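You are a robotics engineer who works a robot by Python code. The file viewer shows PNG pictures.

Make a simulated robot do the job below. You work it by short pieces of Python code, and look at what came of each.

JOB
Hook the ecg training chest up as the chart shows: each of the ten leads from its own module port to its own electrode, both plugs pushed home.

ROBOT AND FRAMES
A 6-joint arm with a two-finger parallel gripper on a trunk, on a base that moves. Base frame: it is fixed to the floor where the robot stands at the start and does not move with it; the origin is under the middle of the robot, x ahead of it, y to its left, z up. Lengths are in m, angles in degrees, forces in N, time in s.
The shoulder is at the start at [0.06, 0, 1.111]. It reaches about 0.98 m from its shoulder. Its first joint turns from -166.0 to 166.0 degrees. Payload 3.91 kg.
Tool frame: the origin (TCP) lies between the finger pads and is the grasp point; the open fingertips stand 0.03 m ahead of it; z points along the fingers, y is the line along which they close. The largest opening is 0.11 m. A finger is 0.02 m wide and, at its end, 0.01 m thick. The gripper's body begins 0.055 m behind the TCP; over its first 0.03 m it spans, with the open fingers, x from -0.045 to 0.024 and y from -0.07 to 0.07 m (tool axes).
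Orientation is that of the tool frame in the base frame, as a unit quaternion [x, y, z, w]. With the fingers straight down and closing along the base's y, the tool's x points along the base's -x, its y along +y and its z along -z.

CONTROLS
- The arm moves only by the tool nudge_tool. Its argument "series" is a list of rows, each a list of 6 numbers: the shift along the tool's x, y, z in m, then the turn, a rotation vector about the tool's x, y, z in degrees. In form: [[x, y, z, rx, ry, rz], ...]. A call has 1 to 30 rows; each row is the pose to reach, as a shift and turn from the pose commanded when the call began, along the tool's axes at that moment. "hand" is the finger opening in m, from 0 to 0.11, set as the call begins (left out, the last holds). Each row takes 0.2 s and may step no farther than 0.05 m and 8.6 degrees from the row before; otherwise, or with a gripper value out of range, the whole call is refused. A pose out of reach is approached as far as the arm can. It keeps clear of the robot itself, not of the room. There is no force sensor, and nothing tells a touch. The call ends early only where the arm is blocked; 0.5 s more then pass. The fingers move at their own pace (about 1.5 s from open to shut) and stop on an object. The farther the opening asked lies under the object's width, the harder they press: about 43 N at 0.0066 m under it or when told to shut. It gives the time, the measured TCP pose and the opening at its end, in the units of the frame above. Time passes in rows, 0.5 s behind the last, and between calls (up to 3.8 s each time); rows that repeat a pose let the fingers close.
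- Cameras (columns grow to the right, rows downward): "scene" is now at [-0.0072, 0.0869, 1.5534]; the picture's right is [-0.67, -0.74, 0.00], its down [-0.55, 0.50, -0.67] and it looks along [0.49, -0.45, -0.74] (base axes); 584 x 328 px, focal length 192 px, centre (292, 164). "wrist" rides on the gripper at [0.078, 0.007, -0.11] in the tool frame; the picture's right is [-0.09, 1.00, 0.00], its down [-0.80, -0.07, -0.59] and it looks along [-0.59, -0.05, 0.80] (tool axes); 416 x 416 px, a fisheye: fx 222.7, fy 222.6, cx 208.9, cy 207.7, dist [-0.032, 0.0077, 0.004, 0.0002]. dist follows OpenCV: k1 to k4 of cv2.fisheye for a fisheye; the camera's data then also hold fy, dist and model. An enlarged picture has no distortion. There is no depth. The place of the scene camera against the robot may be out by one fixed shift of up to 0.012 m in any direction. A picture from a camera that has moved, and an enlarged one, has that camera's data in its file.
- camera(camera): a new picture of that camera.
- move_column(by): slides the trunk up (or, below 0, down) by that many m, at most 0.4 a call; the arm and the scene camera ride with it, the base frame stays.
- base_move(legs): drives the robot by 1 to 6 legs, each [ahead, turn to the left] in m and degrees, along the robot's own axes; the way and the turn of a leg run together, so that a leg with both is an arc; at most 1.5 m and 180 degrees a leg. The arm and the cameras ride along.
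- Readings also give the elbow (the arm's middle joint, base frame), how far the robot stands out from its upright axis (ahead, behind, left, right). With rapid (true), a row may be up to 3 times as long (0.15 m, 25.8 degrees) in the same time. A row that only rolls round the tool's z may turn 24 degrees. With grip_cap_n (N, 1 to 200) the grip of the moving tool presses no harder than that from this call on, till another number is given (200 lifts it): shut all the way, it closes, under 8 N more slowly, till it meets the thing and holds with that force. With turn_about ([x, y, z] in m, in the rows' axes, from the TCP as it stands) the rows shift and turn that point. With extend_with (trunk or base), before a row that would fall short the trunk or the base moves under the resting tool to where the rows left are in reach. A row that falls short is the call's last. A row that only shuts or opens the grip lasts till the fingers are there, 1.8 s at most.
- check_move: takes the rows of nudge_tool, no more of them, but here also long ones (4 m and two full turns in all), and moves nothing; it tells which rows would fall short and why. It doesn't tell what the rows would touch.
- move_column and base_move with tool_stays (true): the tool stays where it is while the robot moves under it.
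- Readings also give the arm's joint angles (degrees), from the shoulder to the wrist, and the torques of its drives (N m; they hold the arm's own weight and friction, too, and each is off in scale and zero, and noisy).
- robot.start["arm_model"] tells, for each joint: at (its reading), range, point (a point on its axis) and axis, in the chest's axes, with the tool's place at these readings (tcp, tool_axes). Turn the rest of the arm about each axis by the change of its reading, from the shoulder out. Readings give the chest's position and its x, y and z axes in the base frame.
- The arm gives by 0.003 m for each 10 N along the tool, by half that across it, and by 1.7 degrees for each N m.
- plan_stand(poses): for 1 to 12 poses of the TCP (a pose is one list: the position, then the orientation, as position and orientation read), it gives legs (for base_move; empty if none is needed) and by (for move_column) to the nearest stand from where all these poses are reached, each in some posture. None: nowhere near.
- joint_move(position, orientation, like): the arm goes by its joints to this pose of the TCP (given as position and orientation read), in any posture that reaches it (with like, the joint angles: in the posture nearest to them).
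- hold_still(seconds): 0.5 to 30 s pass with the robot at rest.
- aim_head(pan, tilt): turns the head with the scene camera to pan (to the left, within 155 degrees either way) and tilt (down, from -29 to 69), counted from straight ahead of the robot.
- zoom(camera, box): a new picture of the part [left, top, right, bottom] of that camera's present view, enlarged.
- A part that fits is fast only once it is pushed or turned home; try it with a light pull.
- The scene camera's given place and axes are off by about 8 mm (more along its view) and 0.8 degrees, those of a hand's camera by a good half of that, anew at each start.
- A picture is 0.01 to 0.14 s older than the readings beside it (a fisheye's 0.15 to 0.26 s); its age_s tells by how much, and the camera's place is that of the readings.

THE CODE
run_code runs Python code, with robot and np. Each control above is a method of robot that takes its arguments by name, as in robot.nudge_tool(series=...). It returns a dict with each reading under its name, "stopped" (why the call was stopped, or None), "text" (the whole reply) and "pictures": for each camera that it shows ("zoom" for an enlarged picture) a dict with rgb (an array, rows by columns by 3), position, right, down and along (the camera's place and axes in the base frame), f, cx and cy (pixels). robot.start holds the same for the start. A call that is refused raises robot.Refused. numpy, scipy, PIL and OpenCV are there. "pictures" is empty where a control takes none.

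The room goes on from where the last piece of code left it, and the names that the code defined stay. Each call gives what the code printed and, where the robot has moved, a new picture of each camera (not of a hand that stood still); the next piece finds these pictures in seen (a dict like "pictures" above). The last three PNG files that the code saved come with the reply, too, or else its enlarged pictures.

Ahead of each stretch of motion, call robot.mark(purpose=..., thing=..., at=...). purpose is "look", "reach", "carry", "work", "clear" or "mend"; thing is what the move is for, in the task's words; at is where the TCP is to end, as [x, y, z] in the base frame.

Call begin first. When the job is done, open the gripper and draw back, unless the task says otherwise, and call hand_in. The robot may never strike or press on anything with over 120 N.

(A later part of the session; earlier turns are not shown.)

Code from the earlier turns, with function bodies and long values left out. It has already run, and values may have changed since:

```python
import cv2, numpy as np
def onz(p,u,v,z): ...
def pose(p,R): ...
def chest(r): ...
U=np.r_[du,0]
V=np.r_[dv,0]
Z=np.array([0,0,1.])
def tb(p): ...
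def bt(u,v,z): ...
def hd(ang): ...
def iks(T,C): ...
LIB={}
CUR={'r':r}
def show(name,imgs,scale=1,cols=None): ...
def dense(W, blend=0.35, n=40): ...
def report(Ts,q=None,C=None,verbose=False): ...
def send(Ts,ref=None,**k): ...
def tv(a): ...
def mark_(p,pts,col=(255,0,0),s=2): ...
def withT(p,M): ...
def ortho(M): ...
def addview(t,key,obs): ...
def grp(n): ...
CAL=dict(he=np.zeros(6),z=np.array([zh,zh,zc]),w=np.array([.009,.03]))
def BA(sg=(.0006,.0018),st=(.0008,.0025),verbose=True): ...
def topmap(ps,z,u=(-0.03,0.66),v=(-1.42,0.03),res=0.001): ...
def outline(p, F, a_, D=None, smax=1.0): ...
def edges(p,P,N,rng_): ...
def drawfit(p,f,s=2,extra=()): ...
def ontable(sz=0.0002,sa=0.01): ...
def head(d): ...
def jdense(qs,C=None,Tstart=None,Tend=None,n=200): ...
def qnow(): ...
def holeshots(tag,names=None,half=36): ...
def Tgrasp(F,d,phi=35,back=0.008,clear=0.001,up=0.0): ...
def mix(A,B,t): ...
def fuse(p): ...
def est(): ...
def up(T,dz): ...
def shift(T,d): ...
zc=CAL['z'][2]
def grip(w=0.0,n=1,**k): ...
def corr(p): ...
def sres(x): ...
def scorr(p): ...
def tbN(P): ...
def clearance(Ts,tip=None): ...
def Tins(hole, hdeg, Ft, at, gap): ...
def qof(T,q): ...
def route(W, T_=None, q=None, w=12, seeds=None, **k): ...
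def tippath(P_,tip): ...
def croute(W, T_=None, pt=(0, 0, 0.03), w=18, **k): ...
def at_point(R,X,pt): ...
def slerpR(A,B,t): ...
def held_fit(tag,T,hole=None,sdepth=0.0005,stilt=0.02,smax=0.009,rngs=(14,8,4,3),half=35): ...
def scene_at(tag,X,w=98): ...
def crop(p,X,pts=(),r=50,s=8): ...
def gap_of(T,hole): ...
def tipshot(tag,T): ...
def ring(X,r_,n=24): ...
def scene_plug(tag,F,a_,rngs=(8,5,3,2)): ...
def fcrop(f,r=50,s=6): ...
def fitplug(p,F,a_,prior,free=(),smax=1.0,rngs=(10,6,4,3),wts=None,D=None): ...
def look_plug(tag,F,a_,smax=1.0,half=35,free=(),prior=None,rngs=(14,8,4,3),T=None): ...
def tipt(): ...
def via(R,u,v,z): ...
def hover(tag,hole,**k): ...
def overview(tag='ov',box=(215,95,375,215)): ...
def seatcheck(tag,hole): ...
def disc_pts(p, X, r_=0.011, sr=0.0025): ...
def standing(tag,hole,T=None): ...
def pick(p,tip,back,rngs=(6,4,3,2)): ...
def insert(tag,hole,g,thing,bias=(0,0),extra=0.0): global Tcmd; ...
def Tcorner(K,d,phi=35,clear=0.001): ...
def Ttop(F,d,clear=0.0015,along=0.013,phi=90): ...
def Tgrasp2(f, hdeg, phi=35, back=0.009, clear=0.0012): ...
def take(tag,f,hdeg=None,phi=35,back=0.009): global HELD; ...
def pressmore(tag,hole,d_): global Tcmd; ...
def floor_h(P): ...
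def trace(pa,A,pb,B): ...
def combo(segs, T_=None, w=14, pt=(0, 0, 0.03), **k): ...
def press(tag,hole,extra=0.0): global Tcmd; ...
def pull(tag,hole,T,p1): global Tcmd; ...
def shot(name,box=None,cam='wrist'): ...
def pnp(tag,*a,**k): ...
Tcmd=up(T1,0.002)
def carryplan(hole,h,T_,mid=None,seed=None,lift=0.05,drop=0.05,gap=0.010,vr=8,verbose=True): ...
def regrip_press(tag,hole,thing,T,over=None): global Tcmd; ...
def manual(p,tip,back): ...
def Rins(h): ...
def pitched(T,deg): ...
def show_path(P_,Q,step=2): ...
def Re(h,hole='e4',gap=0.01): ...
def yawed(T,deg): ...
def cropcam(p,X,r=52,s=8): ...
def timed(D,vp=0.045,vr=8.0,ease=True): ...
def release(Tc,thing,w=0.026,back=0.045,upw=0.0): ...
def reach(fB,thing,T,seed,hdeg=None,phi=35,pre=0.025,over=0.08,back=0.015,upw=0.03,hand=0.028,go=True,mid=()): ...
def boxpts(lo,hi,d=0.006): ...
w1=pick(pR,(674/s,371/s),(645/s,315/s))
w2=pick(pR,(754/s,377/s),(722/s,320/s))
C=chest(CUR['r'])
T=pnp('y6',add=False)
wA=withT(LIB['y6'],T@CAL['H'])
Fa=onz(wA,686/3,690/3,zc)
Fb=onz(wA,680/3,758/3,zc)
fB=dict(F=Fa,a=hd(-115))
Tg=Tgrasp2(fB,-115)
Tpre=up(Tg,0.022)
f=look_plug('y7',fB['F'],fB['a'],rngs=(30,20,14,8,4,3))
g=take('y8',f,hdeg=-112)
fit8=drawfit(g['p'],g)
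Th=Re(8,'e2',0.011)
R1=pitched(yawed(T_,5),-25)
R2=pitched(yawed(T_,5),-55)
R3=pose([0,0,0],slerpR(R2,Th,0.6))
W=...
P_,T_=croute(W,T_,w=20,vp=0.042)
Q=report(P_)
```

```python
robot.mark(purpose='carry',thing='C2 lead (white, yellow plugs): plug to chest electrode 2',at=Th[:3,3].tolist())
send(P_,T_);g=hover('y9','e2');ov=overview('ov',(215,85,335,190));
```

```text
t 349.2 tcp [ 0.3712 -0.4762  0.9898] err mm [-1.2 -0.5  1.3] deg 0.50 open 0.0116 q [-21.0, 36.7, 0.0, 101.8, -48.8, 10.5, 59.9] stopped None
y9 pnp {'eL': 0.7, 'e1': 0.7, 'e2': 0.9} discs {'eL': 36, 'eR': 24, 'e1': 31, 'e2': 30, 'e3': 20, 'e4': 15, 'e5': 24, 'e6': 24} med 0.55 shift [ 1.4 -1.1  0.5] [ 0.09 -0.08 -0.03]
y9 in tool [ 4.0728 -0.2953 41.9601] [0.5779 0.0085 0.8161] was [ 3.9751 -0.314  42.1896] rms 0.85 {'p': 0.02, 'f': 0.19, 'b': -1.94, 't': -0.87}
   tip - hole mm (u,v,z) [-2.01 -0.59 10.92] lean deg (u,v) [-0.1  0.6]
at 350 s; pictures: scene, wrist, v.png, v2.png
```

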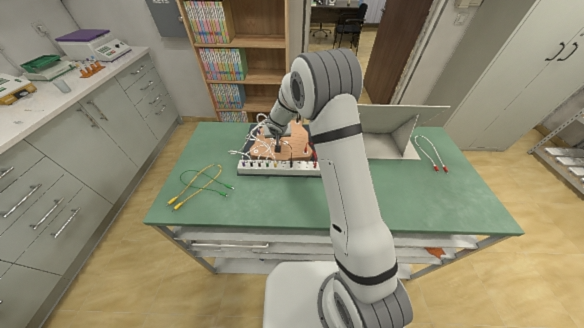

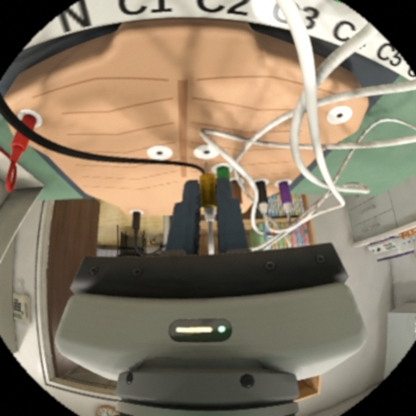

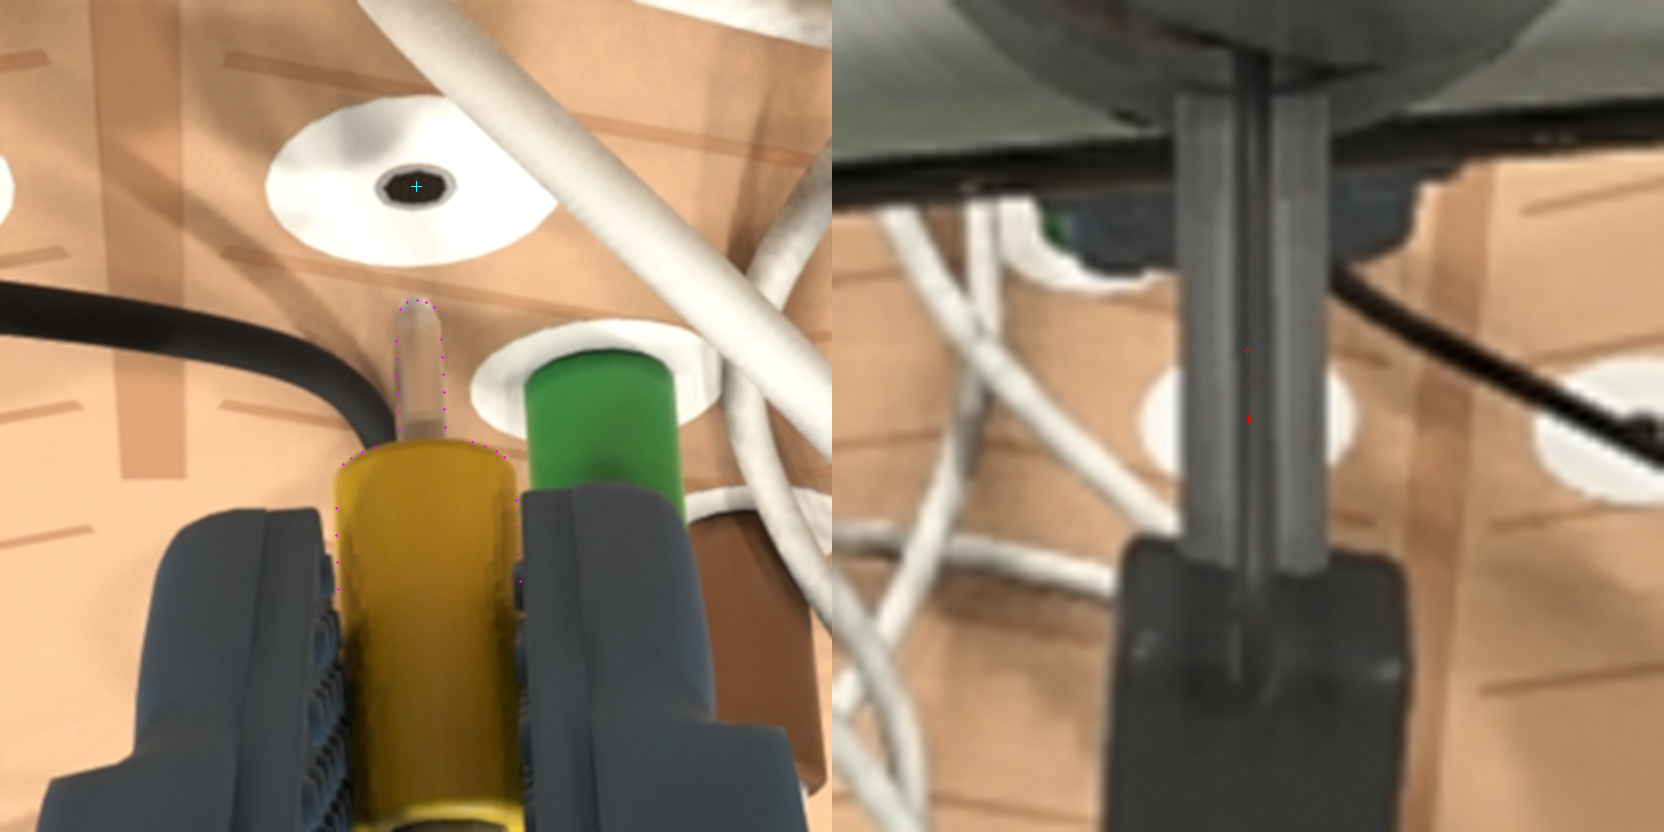

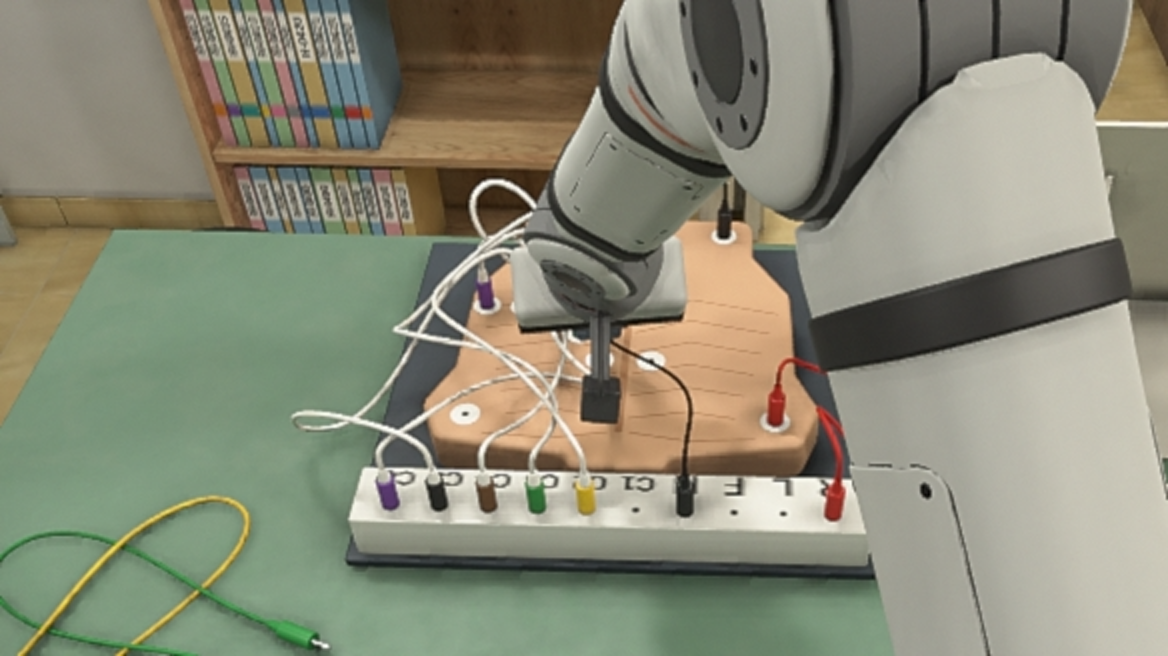

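```python
T=insert('y10','e2',g,'C2 lead (white, yellow plugs): plug in chest electrode 2')
```

```text
t 351.0 tcp [ 0.3726 -0.4763  0.9728] err mm [ 0.1 -0.4  2.4] deg 0.41 open 0.0116 q [-21.1, 38.5, 0.0, 101.7, -58.5, 9.5, 69.7] stopped None
y10a pnp {'eL': 0.8, 'e1': 1.0} discs {'eL': 17, 'eR': 27, 'e1': 36, 'e2': 23, 'e5': 27, 'e6': 24} med 0.58 shift [-0.1 -0.8 -0.6] [ 0.08 -0.05  0.05]
   short of cmd mm [0.1 0.2 2.1] front - hole [0.26 0.06 9.14] tq [0.79, -18.36, 0.1, -4.69, -0.04, -0.16, -0.12]
t 352.3 tcp [ 0.3715 -0.4753  0.962 ] err mm [-1.   0.6 14.8] deg 1.28 open 0.0116 q [-21.3, 39.9, 0.0, 101.8, -72.4, 9.1, 83.9] stopped None
y10b pnp {'e1': 0.9} discs {'eR': 27, 'e1': 36, 'e2': 15, 'e4': 14, 'e5': 29, 'e6': 23} med 0.46 shift [ 0.7 -0.4 -0.1] [0.12 0.27 0.12]
   short of cmd mm [-0.3  0.4 15.7] front - hole [ 0.37  0.15 -0.18] tq [-0.74, -4.55, 0.11, 3.22, 0.45, -0.79, -0.15]
t 353.0 tcp [ 0.3725 -0.4748  0.9647] err mm [-0.1  1.2 -1.2] deg 0.44 open 0.0116 q [-21.2, 39.4, 0.0, 101.5, -59.5, 9.7, 70.9] stopped None
y10c pnp {'e1': 0.7} discs {'eR': 28, 'e1': 36, 'e2': 13, 'e5': 27, 'e6': 22} med 0.35 shift [ 1.  -0.5  0.6] [-0.06 -0.02  0.16]
   short of cmd mm [ 0.6  0.4 -2.9] front - hole [ 0.55  0.18 -0.56] tq [-1.09, -22.81, 0.14, -6.87, -0.31, -0.59, 0.0]
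at 353 s; pictures: scene, wrist, v.png
```

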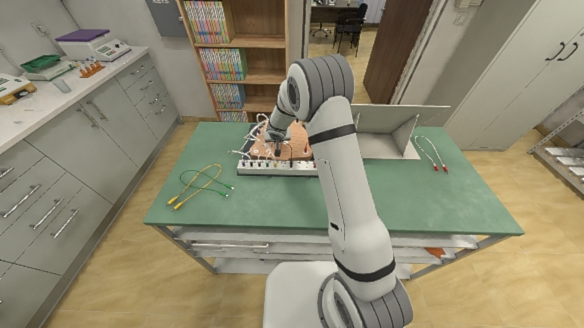

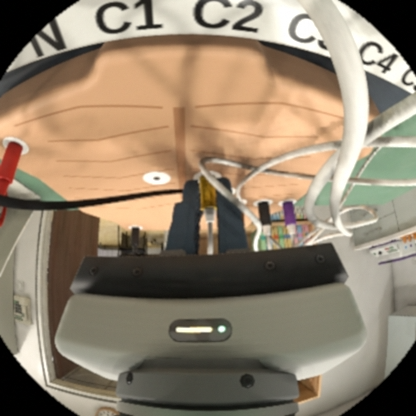

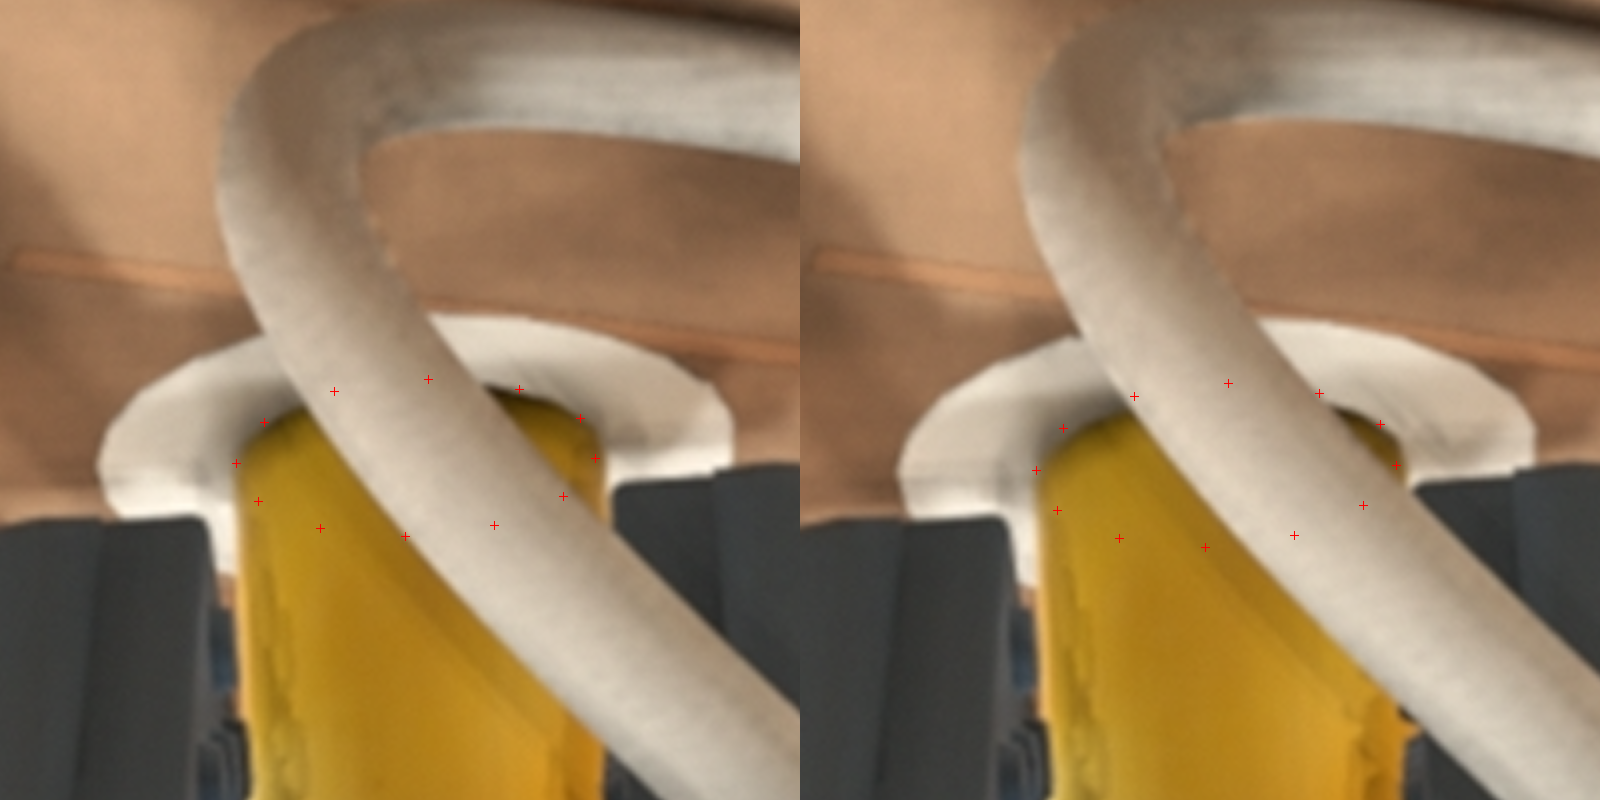

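```python
Tr=release(Tcmd,'C2 lead: electrode plug',w=0.022,back=0.06,upw=0.008)
T=pnp('y11',add=False)
fs=[standing('y11',h_,T) for h_ in ('e2','e3')]
show('v',[drawfit(x['p'],x) for x in fs])
C=chest(CUR['r'])
for f in (w1,w2):
  for hh in (head(f['a']),head(f['a'])+180):
    for phi in (90,80,70,50):
        Tg=Ttop(f['F'],hd(hh),phi=phi,along=0.013*(1 if hh==head(f['a']) else -1));o,d=iks(Tg,C);print(round(hh),phi,round(d,3),[x.round().tolist() for x in o[:1]],clearance([Tg]))
```

```text
t 354.5 tcp [ 0.3385 -0.4784  1.0243] err mm [0.2 2.7 1.4] deg 0.43 open 0.0226 q [-22.3, 30.2, 0.0, 107.1, -46.2, 12.4, 58.2] stopped None
y11 pnp {'eL': 0.5, 'e1': 1.0} discs {'eL': 36, 'eR': 28, 'e1': 26, 'e2': 20, 'e3': 23, 'e4': 15} med 0.49 shift [ 1.2 -1.3  1.7] [ 0.04 -0.14  0.05]
e2 front mm [-0.14  0.01  0.17] rear z 25.98 lean [ 0.2 -0. ]
e3 front mm [-0.04  0.02 -0.02] rear z 25.33 lean [-0.   0.5]
173 90 0.723 [[46.0, 64.0, 0.0, 53.0, 0.0, 63.0, -38.0]] {'body': (86, 0), 'shell': (115, 0), 'cam': (127, 0), 'wrist': (122, 0)}
173 80 0.755 [[44.0, 72.0, 0.0, 36.0, -6.0, 80.0, -34.0]] {'body': (78, 0), 'shell': (111, 0), 'cam': (143, 0), 'wrist': (103, 0)}
173 70 0.788 [] {'body': (3, 0), 'shell': (56, 0), 'cam': (152, 0), 'wrist': (-31, 0)}
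173 50 0.848 [] {'body': (-113, 0), 'shell': (-93, 0), 'cam': (157, 0), 'wrist': (-127, 0)}
353 90 0.723 [[46.0, 64.0, 0.0, 53.0, 0.0, 63.0, 142.0]] {'body': (86, 0), 'shell': (115, 0), 'cam': (127, 0), 'wrist': (122, 0)}
353 80 0.691 [[48.0, 59.0, 0.0, 65.0, 8.0, 49.0, 135.0]] {'body': (78, 0), 'shell': (111, 0), 'cam': (143, 0), 'wrist': (123, 0)}
353 70 0.661 [[50.0, 55.0, 0.0, 74.0, 22.0, 38.0, 122.0]] {'body': (68, 0), 'shell': (102, 0), 'cam': (152, 0), 'wrist': (115, 0)}
353 50 0.612 [[54.0, 53.0, 0.0, 87.0, 71.0, 29.0, 73.0]] {'body': (43, 0), 'shell': (77, 0), 'cam': (157, 0), 'wrist': (89, 0)}
175 90 0.749 [[48.0, 70.0, 0.0, 40.0, 0.0, 69.0, -41.0]] {'body': (86, 0), 'shell': (115, 0), 'cam': (127, 0), 'wrist': (122, 0)}
175 80 0.78 [] {'body': (78, 0), 'shell': (111, 0), 'cam': (143, 0), 'wrist': (123, 0)}
175 70 0.811 [] {'body': (19, 0), 'shell': (102, 0), 'cam': (152, 0), 'wrist': (115, 0)}
175 50 0.868 [] {'body': (-98, 0), 'shell': (-77, 0), 'cam': (157, 0), 'wrist': (89, 0)}
355 90 0.749 [[48.0, 70.0, 0.0, 40.0, 0.0, 69.0, 139.0]] {'body': (86, 0), 'shell': (115, 0), 'cam': (127, 0), 'wrist': (122, 0)}
355 80 0.719 [[50.0, 63.0, 0.0, 55.0, 8.0, 55.0, 132.0]] {'body': (78, 0), 'shell': (111, 0), 'cam': (143, 0), 'wrist': (123, 0)}
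355 70 0.691 [[52.0, 59.0, 0.0, 65.0, 21.0, 43.0, 121.0]] {'body': (68, 0), 'shell': (102, 0), 'cam': (152, 0), 'wrist': (115, 0)}
355 50 0.645 [[57.0, 56.0, 0.0, 78.0, 63.0, 34.0, 79.0]] {'body': (43, 0), 'shell': (77, 0), 'cam': (157, 0), 'wrist': (89, 0)}
at 355 s; pictures: scene, wrist, v.png
```

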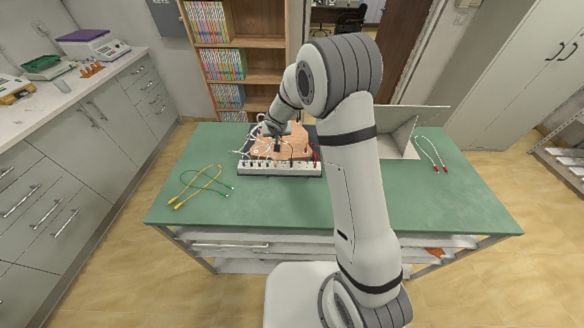

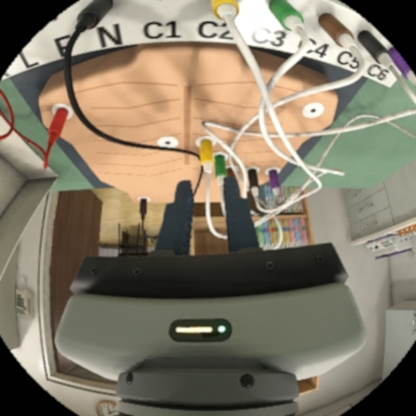

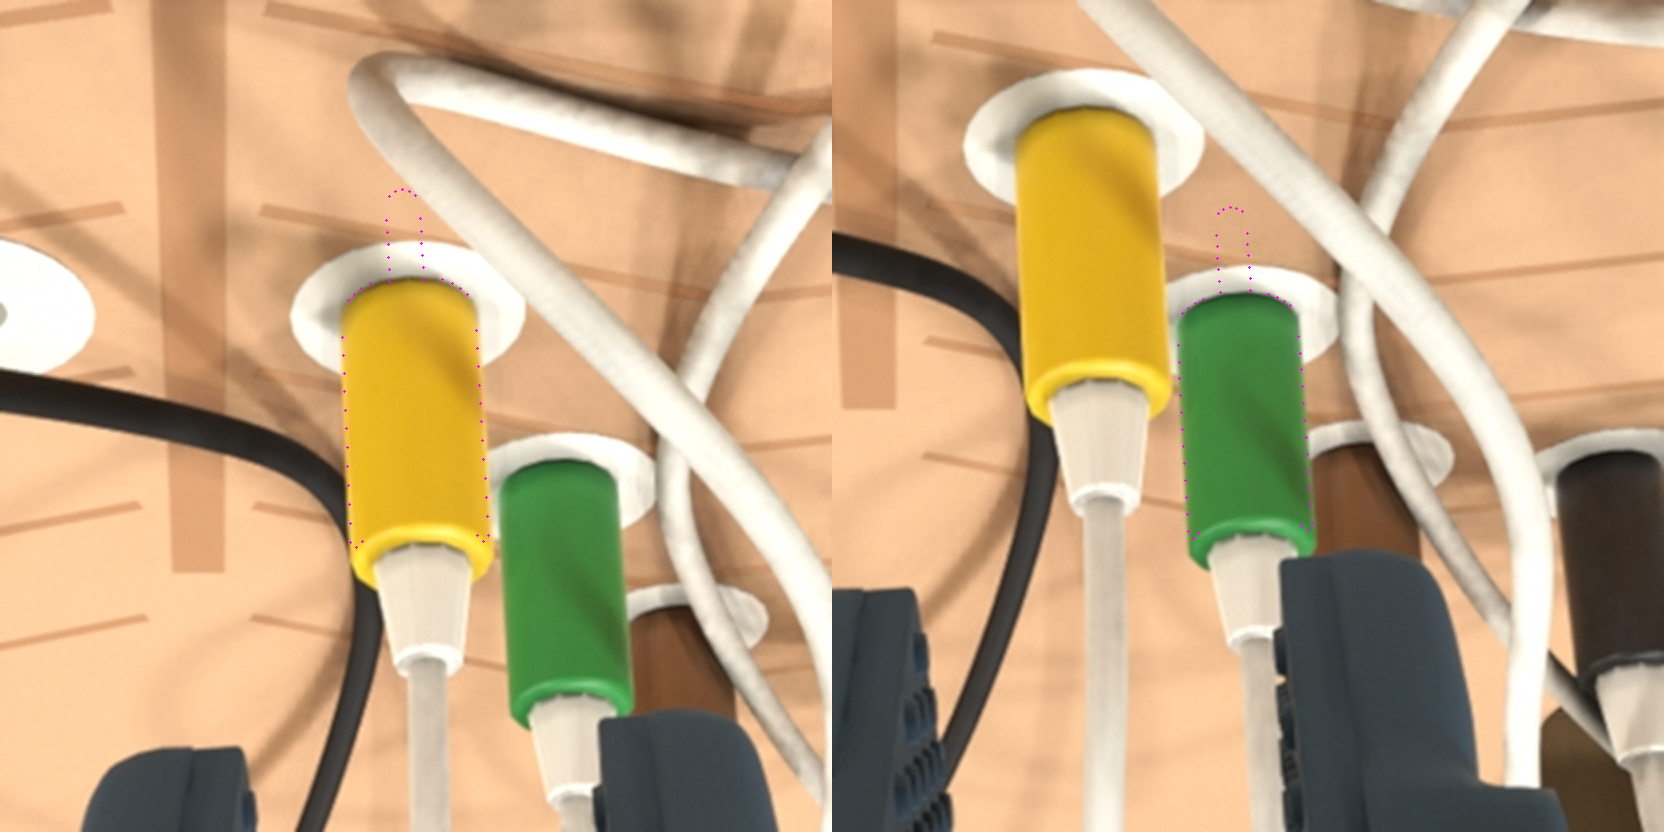

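```python
Tg=Ttop(w1['F'],w1['a'],phi=88);Tpre=up(Tg,0.025);qb=iks(Tpre,C)[0][0]
Ta=at_point(T[:3,:3],bt(0.29,-0.52,1.05),[0,0,0.03])
P_,T_=combo([('c',[Ta]),('j',up(shift(Tpre,tv([-0.03,0.02,0])),0.08),qb),('c',[Tpre])],T,w=20,vp=0.048);Q=report(P_);print(clearance(P_,[0,0,0.03]))
for T1,q in list(zip(P_,Q))[::2]:print(tb((T1@[0,0,0.03,1])[:3]),np.round([T1[:3,2]@x for x in (U,V,Z)],2),q.round())
```

```text
20 rows; lim ok True ikerr 0.0000 maxstep [ 5  8  0 11  4  7  8] end [ 45  64   0  50  -1  68 -37]
{'body': (109, 19), 'shell': (124, 0), 'cam': (156, 19), 'wrist': (148, 0), 'tip': (26, 19)}
[ 0.3395 -0.4873  1.0103] [ 0.57  0.08 -0.82] [-22.  27.   0. 110. -46.  12.  58.]
[ 0.2878 -0.5527  1.0466] [ 0.56  0.02 -0.83] [-18.  16.   0. 120. -43.  15.  52.]
[ 0.2801 -0.6515  1.0372] [ 0.49 -0.14 -0.86] [-10.  15.   0. 122. -43.  20.  46.]
[ 0.2728 -0.7487  1.0277] [ 0.37 -0.24 -0.9 ] [  0.  17.   0. 120. -36.  25.  33.]
[ 0.2656 -0.8441  1.0185] [ 0.24 -0.28 -0.93] [ 11.  20.   0. 115. -27.  31.  16.]
[ 0.2585 -0.9376  1.0094] [ 0.12 -0.26 -0.96] [ 22.  26.   0. 106. -19.  38.  -1.]
[ 0.2516 -1.0297  1.0004] [ 0.03 -0.19 -0.98] [ 31.  33.   0.  94. -12.  47. -16.]
[ 0.2448 -1.1207  0.9916] [-0.02 -0.08 -1.  ] [ 40.  43.   0.  77.  -5.  58. -29.]
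[ 0.2523 -1.1949  0.9517] [-0.03  0.   -1.  ] [ 46.  56.   0.  57.  -1.  68. -37.]
[ 0.2693 -1.2064  0.9064] [-0.03  0.   -1.  ] [ 45.  63.   0.  50.  -1.  68. -37.]
at 355 s; pictures: none, as the robot has not moved
```

```python
robot.mark(purpose='reach',thing='C1 lead (white, red plugs): module plug',at=Tg[:3,3].tolist())
send(P_,T_,hand=0.028)
f=look_plug('w1',w1['F'],w1['a'],rngs=(30,20,14,8,4,3));show('v',[drawfit(f['p'],f),mark_(LIB['w1'],[],s=2)]);ov=overview('ov',(215,85,335,190));
```

```text
t 359.0 tcp [ 0.2697 -1.2079  0.9325] err mm [-1.2 -1.1 -2.6] deg 0.48 open 0.0283 q [45.5, 64.2, 0.0, 49.2, -1.2, 68.5, -36.6] stopped None
w1 pnp {} discs {} med 0.00 shift [0. 0. 0.] [0. 0. 0.]
w1 F [ 0.2529 -1.2091  0.8856] head 178.8 az -0.000 rms 1.44 {'t': 0.78, 'f': -0.86, 'b': -0.09, 'r': -0.81, 'p': 0.16} {} in tool [16.3955 -3.5296 48.433 ] [ 0.9942 -0.1011  0.0374] corner 24.8
at 359 s; pictures: scene, wrist, v.png, v2.png
```

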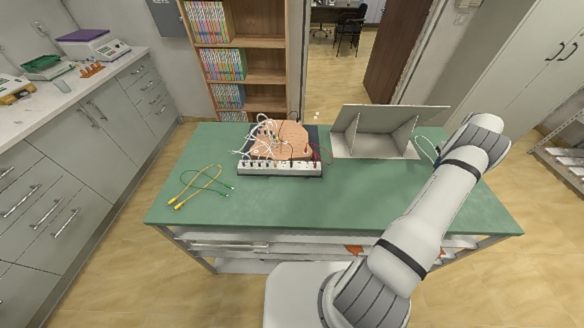

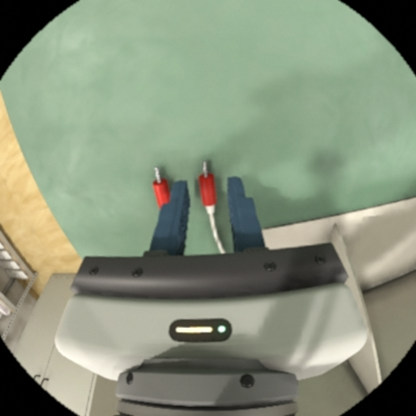

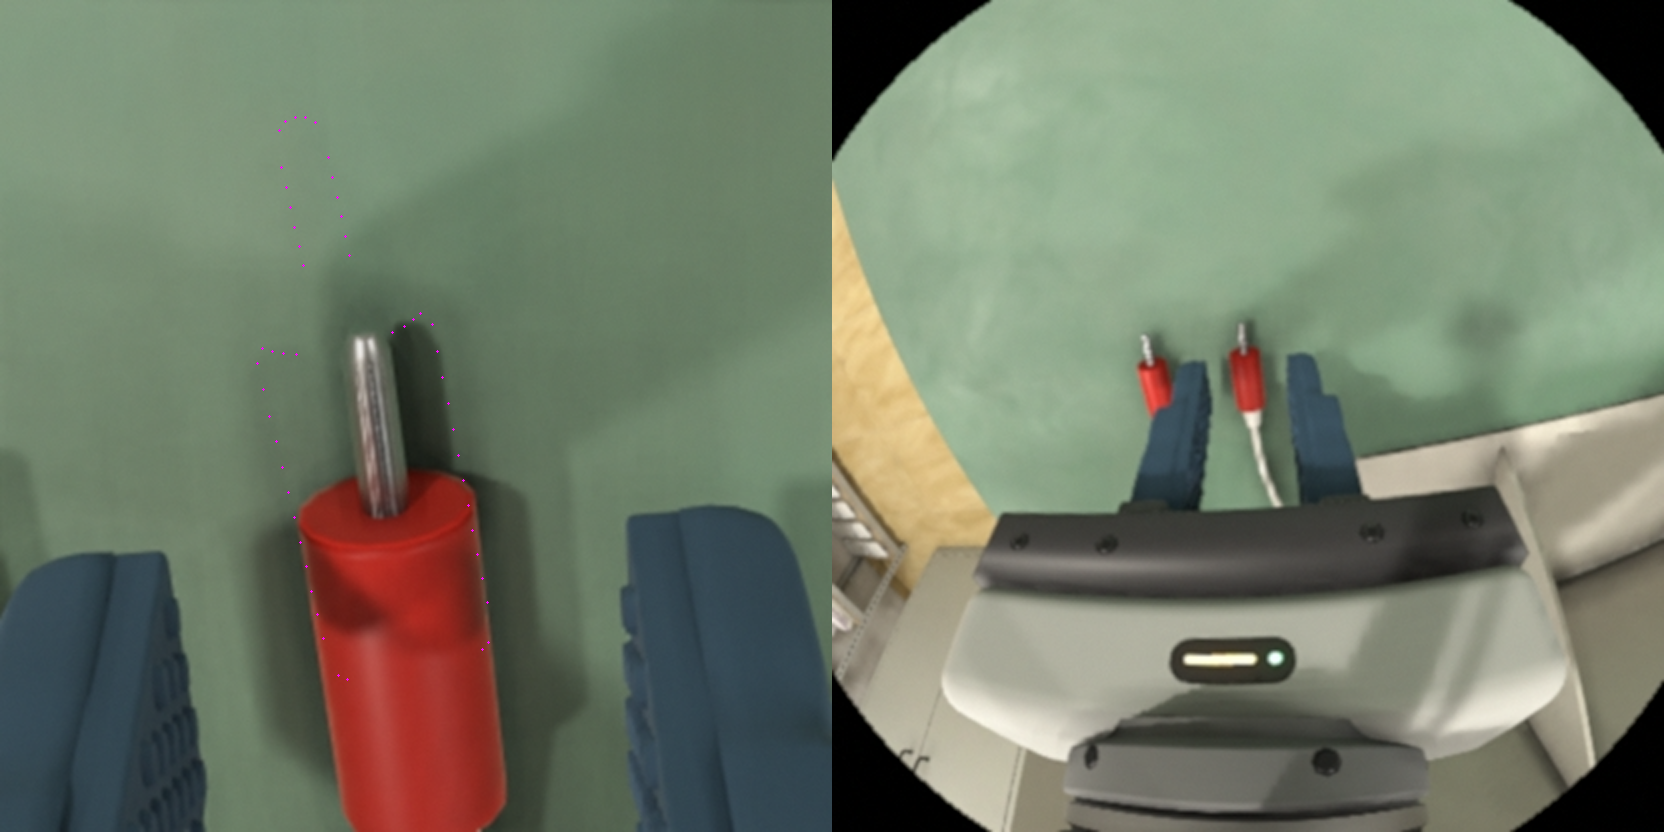

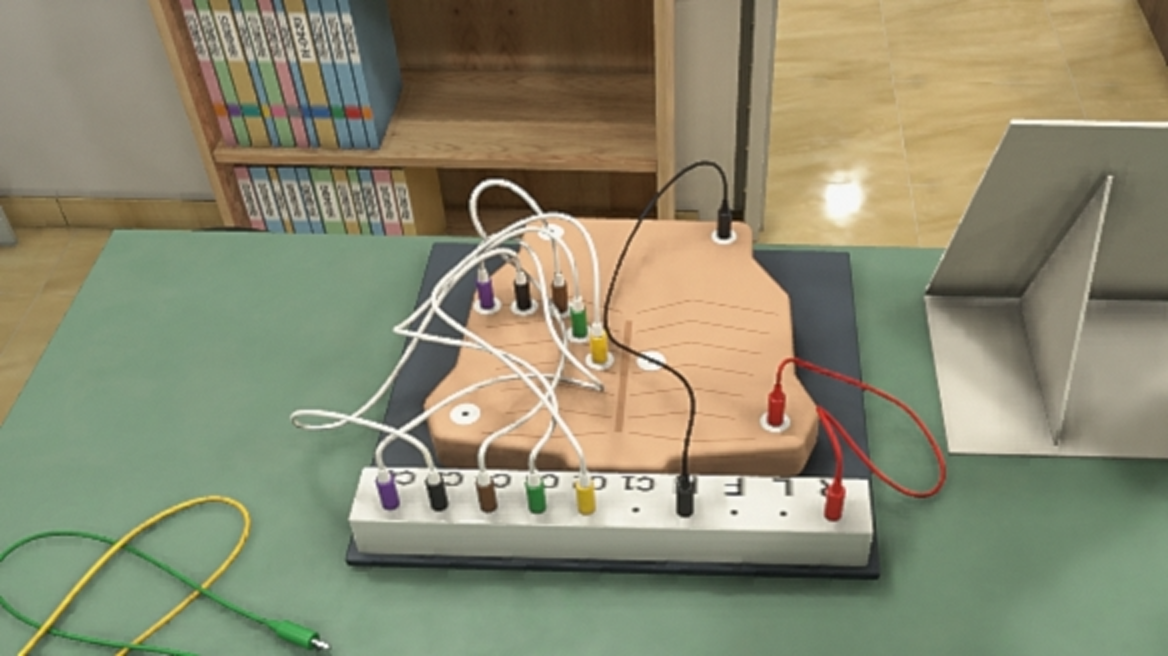

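```python
p=f['p'];T=f['T'];m=manual(p,(364/2,337/2),(424/2,790/2));print(tb(m['F']),head(m['a']))
f=look_plug('w1',m['F'],m['a'],T=T,rngs=(8,4,3));show('v',[drawfit(f['p'],f)])
```

```text
len 0.037353136196616336
[ 0.2674 -1.2089  0.8856] 174.52808242719067
w1 F [ 0.268  -1.2088  0.8856] head 174.4 az -0.000 rms 0.88 {'t': 1.74, 'f': 0.04, 'b': -0.59, 'r': 2.71, 'p': 1.41} {} in tool [ 1.4801 -1.3655 47.8682] [ 0.999  -0.0239  0.0382] corner 24.8
at 359 s; pictures: v.png
```

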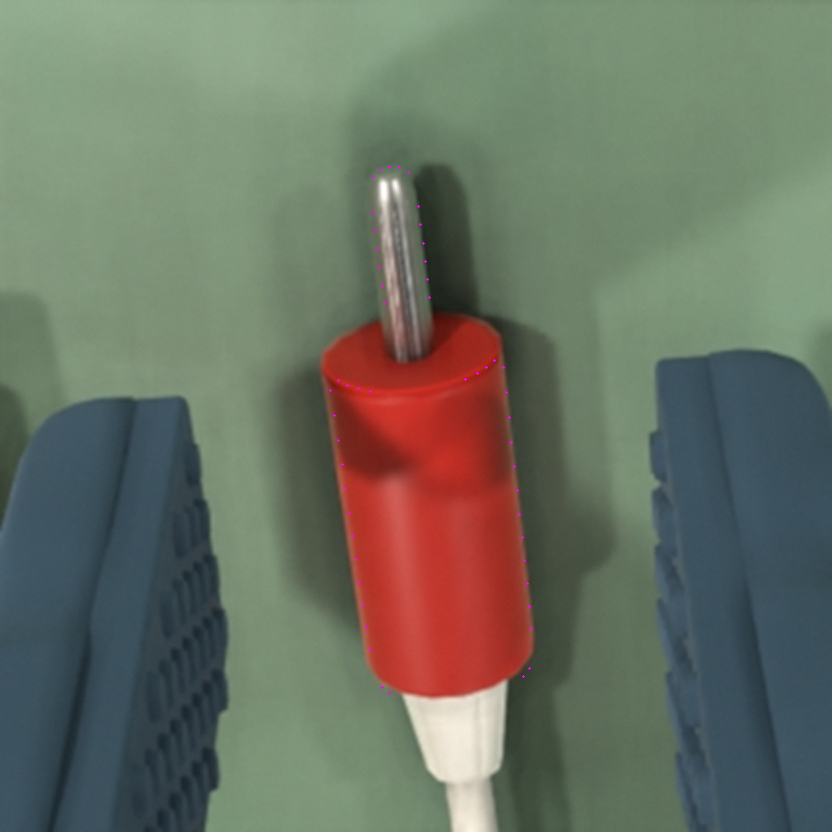

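```python
Tg=Ttop(f['F'],f['a'],phi=88,along=0.010,clear=0.002)
send(timed(dense([T,up(Tg,0.011),Tg]),vp=0.012,vr=5),T);grip(0.0)
Fn=bt(0.10,-1.02,zc);Tn=Ttop(Fn,hd(135),phi=88,along=0.010,clear=0.003)
W=[up(shift(Tg,-0.015*U),0.025),up(Ttop(bt(0.14,-1.17,zc),hd(160),phi=88),0.035),up(Tn,0.025),Tn]
P_,T_=croute(W,Tg,w=16,vp=0.038);Q=report(P_);print(clearance(P_,[0,0,0.03]))
robot.mark(purpose='carry',thing='C1 lead (white, red plugs): draw the plug within reach of the tilted grasp',at=Tn[:3,3].tolist())
send(P_,T_)
T=pnp('w2',add=False);show('v',[mark_(withT(LIB['w2'],T@CAL['H']),[Fn],s=2)]);ov=overview('ov',(380,130,500,225));
print([x.round() for x in iks(Tgrasp(Fn,hd(135)),C)[0]])
```

```text
t 359.9 tcp [ 0.2793 -1.2098  0.9107] err mm [0.3 0.1 0.1] deg 0.25 open 0.0283 q [45.0, 67.1, 0.0, 46.7, -1.6, 67.7, -37.3] stopped None
t 360.7 open 0.0115 tcp [ 0.2783 -1.2075  0.9111] None
11 rows; lim ok True ikerr 0.0000 maxstep [ 2  6  0 11  0  5  7] end [ 44  36   0 113   0  33   2]
{'body': (86, 10), 'shell': (116, 10), 'cam': (132, 10), 'wrist': (124, 10), 'tip': (2, 10)}
t 363.1 tcp [ 0.1038 -1.0282  0.9108] err mm [-3.9 -0.5 -0.8] deg 0.34 open 0.0115 q [44.4, 35.6, 0.0, 113.4, 0.4, 32.7, 1.7] stopped None
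w2 pnp {} discs {} med 0.00 shift [0. 0. 0.] [0. 0. 0.]
[array([ 45.,  65.,   0.,  68.,   1., 102.,   1.]), array([  45.,   65.,    0.,   68., -179., -102., -179.])]
at 363 s; pictures: scene, wrist, v.png, v2.png
```

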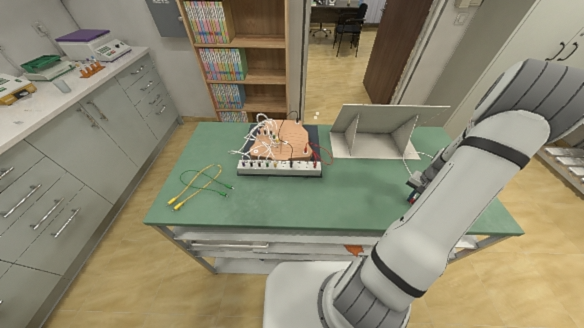

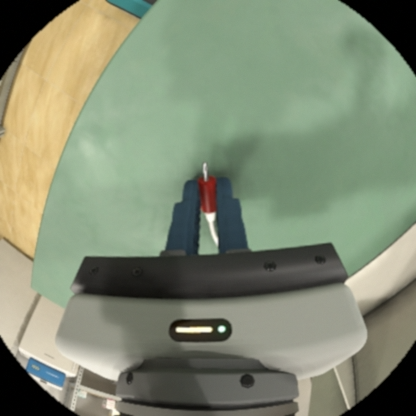

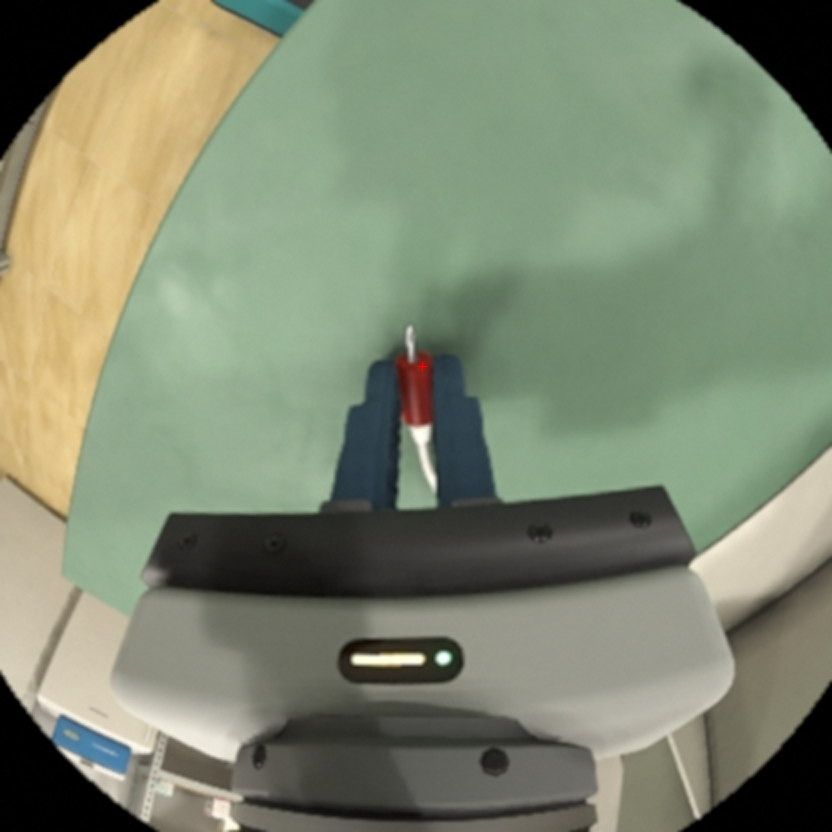

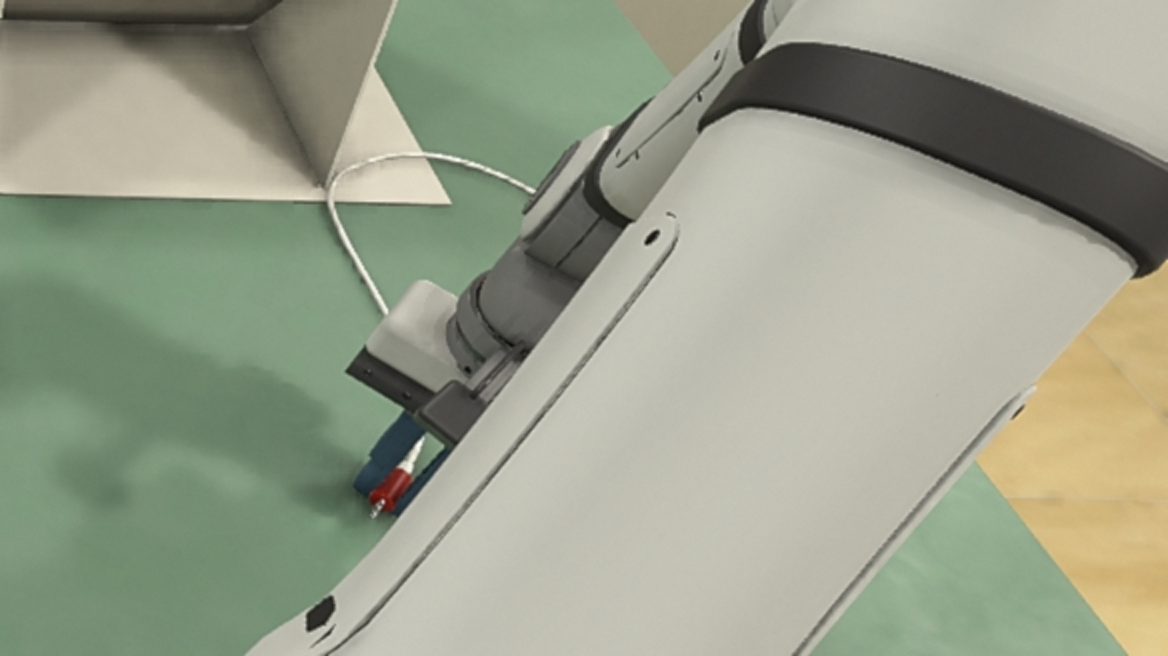

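```python
Fe=Fn+0.003*hd(150);Tg=Tgrasp(Fe,hd(142),back=0.009);Tpre=up(Tg,0.02)
P_,T_=croute([up(Tn,0.018),Tpre],Tn,w=12,vp=0.012);P_=[Tn]+P_;Q=report(P_);print(clearance(P_,[0,0,0.03]))
robot.mark(purpose='reach',thing='C1 lead (white, red plugs): module plug',at=Tg[:3,3].tolist())
send(P_,T_,hand=0.032)
T=pnp('w3',add=False);p=withT(shot('w3_z',[160,130,270,240]),T@CAL['H']);show('v',[mark_(p,[Fe],s=2)])
```

```text
12 rows; lim ok True ikerr 0.0000 maxstep [ 0  4  0  6  0 10  1] end [ 43  62   0  70  -3 103  -2]
{'body': (40, 11), 'shell': (71, 11), 'cam': (132, 0), 'wrist': (78, 11), 'tip': (2, 0)}
t 366.2 tcp [ 0.1235 -1.0402  0.925 ] err mm [-1.8  0.1  0.3] deg 0.39 open 0.0315 q [42.7, 62.1, 0.0, 70.5, -2.9, 102.1, -2.7] stopped None
w3 pnp {} discs {} med 0.00 shift [0. 0. 0.] [0. 0. 0.]
at 366 s; pictures: scene, wrist, v.png
```

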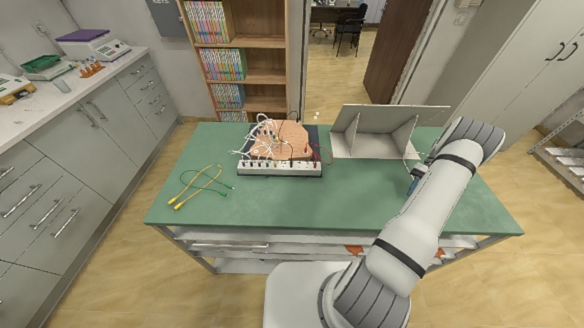

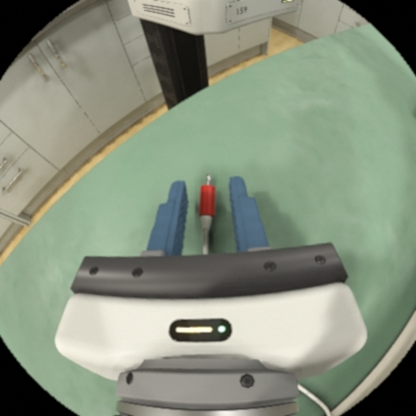

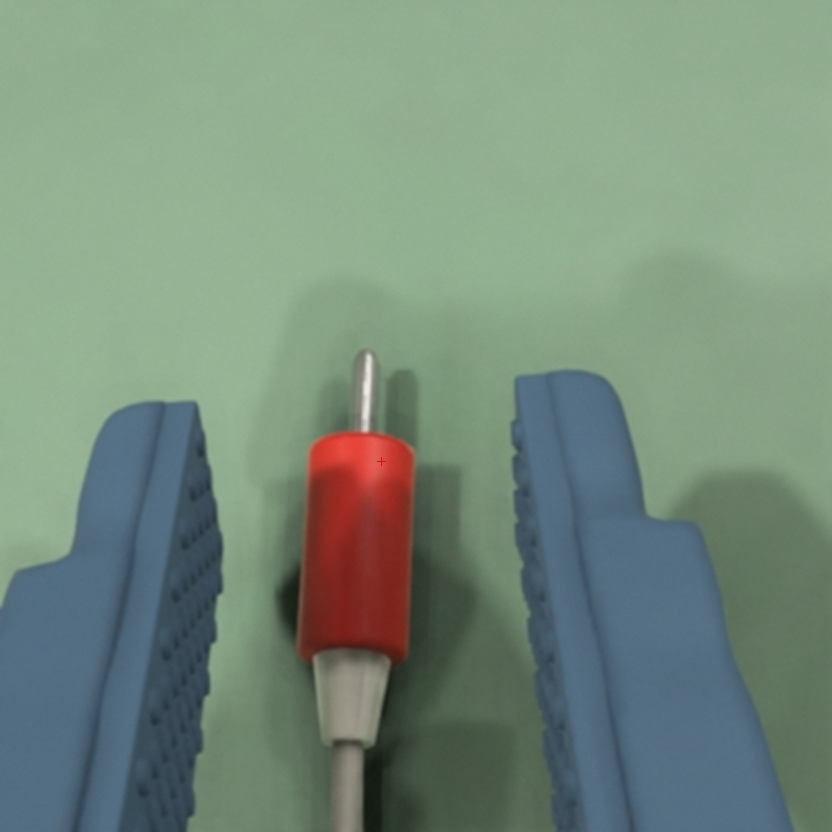

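```python
m=manual(p,(367/2,349/2),(353/2,660/2));f=look_plug('w3',m['F'],m['a'],T=T,rngs=(14,8,4,3))
g=take('w4',f);show('v',[drawfit(f['p'],f),drawfit(g['p'],g)])
T_=est();C=chest(CUR['r']);Th=Re(-8,'C1',0.011);print(iks(Th,C)[0][0].round())
P_,T_=combo([('c',[up(shift(T_,0.01*V),0.04)]),('j',via(Re(-55),0.075,-0.80,1.12),np.array([10,5,0,130,-35,55,75.])),('c',[via(Re(-40),0.10,-0.60,1.11),via(Re(-15),0.215,-0.515,1.03),up(Th,0.03),Th])],T_,w=20,vp=0.042)
Q=report(P_);print(clearance(P_,tipt()));show_path(P_,Q,2)
```

```text
len 0.04048326703843146
w3 F [ 0.095  -1.0194  0.8856] head 137.4 az -0.000 rms 0.86 {'t': 2.63, 'f': -0.02, 'b': -0.88, 'r': -0.32, 'p': 1.04} {} in tool [-11.6362  -1.2551  51.6794] [0.5742 0.0867 0.8141] corner 21.1
t 367.3 tcp [ 0.119  -1.0428  0.9046] err mm [-2.   0.5 -0.3] deg 0.08 open 0.0318 q [44.2, 64.2, 0.0, 69.5, -0.1, 101.4, -0.1] stopped None
t 368.3 open 0.0115 tcp [ 0.1189 -1.0432  0.9045] None
w4 pnp {} discs {} med 0.00 shift [0. 0. 0.] [0. 0. 0.]
w4 F [ 0.095  -1.0202  0.8856] head 137.4 az 0.000 rms 0.58 {'p': 1.0, 'f': 0.1, 'b': 0.06, 't': 0.16} {} in tool [ 3.2129 -0.1977 38.465 ] [ 0.5688 -0.0008  0.8225] corner 1.2
[-30.  24.   0. 127. -88.  21. 122.]
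27 rows; lim ok True ikerr 0.0000 maxstep [ 8  7  0  7 12  6  9] end [-30  24   0 127 -88  21 122]
{'body': (40, 0), 'shell': (71, 0), 'cam': (130, 26), 'wrist': (78, 0), 'tip': (11, 26)}
0 [ 0.095  -1.0152  0.9055] [-0.74  0.68  0.  ] [ 44  62   0  71   0 102   0]
2 [ 0.0915 -0.9855  0.948 ] [-0.77  0.63 -0.15] [39 50  0 84 -5 93 11]
4 [ 0.0878 -0.958   0.9734] [-0.78  0.53 -0.33] [ 33  40   0  96 -11  83  23]
6 [ 0.0844 -0.9292  1.    ] [-0.75  0.4  -0.53] [ 26  29   0 107 -17  74  36]
8 [ 0.0815 -0.8991  1.0281] [-0.66  0.24 -0.71] [ 19  18   0 117 -24  65  50]
10 [ 0.079  -0.8675  1.0576] [-0.49  0.1  -0.87] [ 12   7   0 127 -31  57  65]
12 [ 0.0769 -0.8342  1.0885] [-0.26  0.   -0.97] [  5  -5   0 135 -39  50  78]
14 [ 0.0774 -0.784   1.1171] [-0.02 -0.   -1.  ] [ -5 -16   0 141 -44  45  89]
16 [ 0.0874 -0.7009  1.115 ] [-0.  0. -1.] [-21 -13   0 140 -45  50  99]
18 [ 0.1    -0.6184  1.1092] [ 0.  0. -1.] [-34  -7   0 136 -45  52 105]
20 [ 0.1514 -0.5621  1.0743] [-0. -0. -1.] [-35   3   0 132 -51  42 103]
22 [ 0.2099 -0.5205  1.0289] [ 0. -0. -1.] [-32  13   0 127 -61  30 101]
24 [ 0.2395 -0.5081  0.9653] [ 0. -0. -1.] [-30  23   0 126 -83  21 116]
26 [ 0.2395 -0.5081  0.9518] [ 0. -0. -1.] [-30  24   0 127 -88  21 122]
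at 368 s; pictures: scene, wrist, v.png
```

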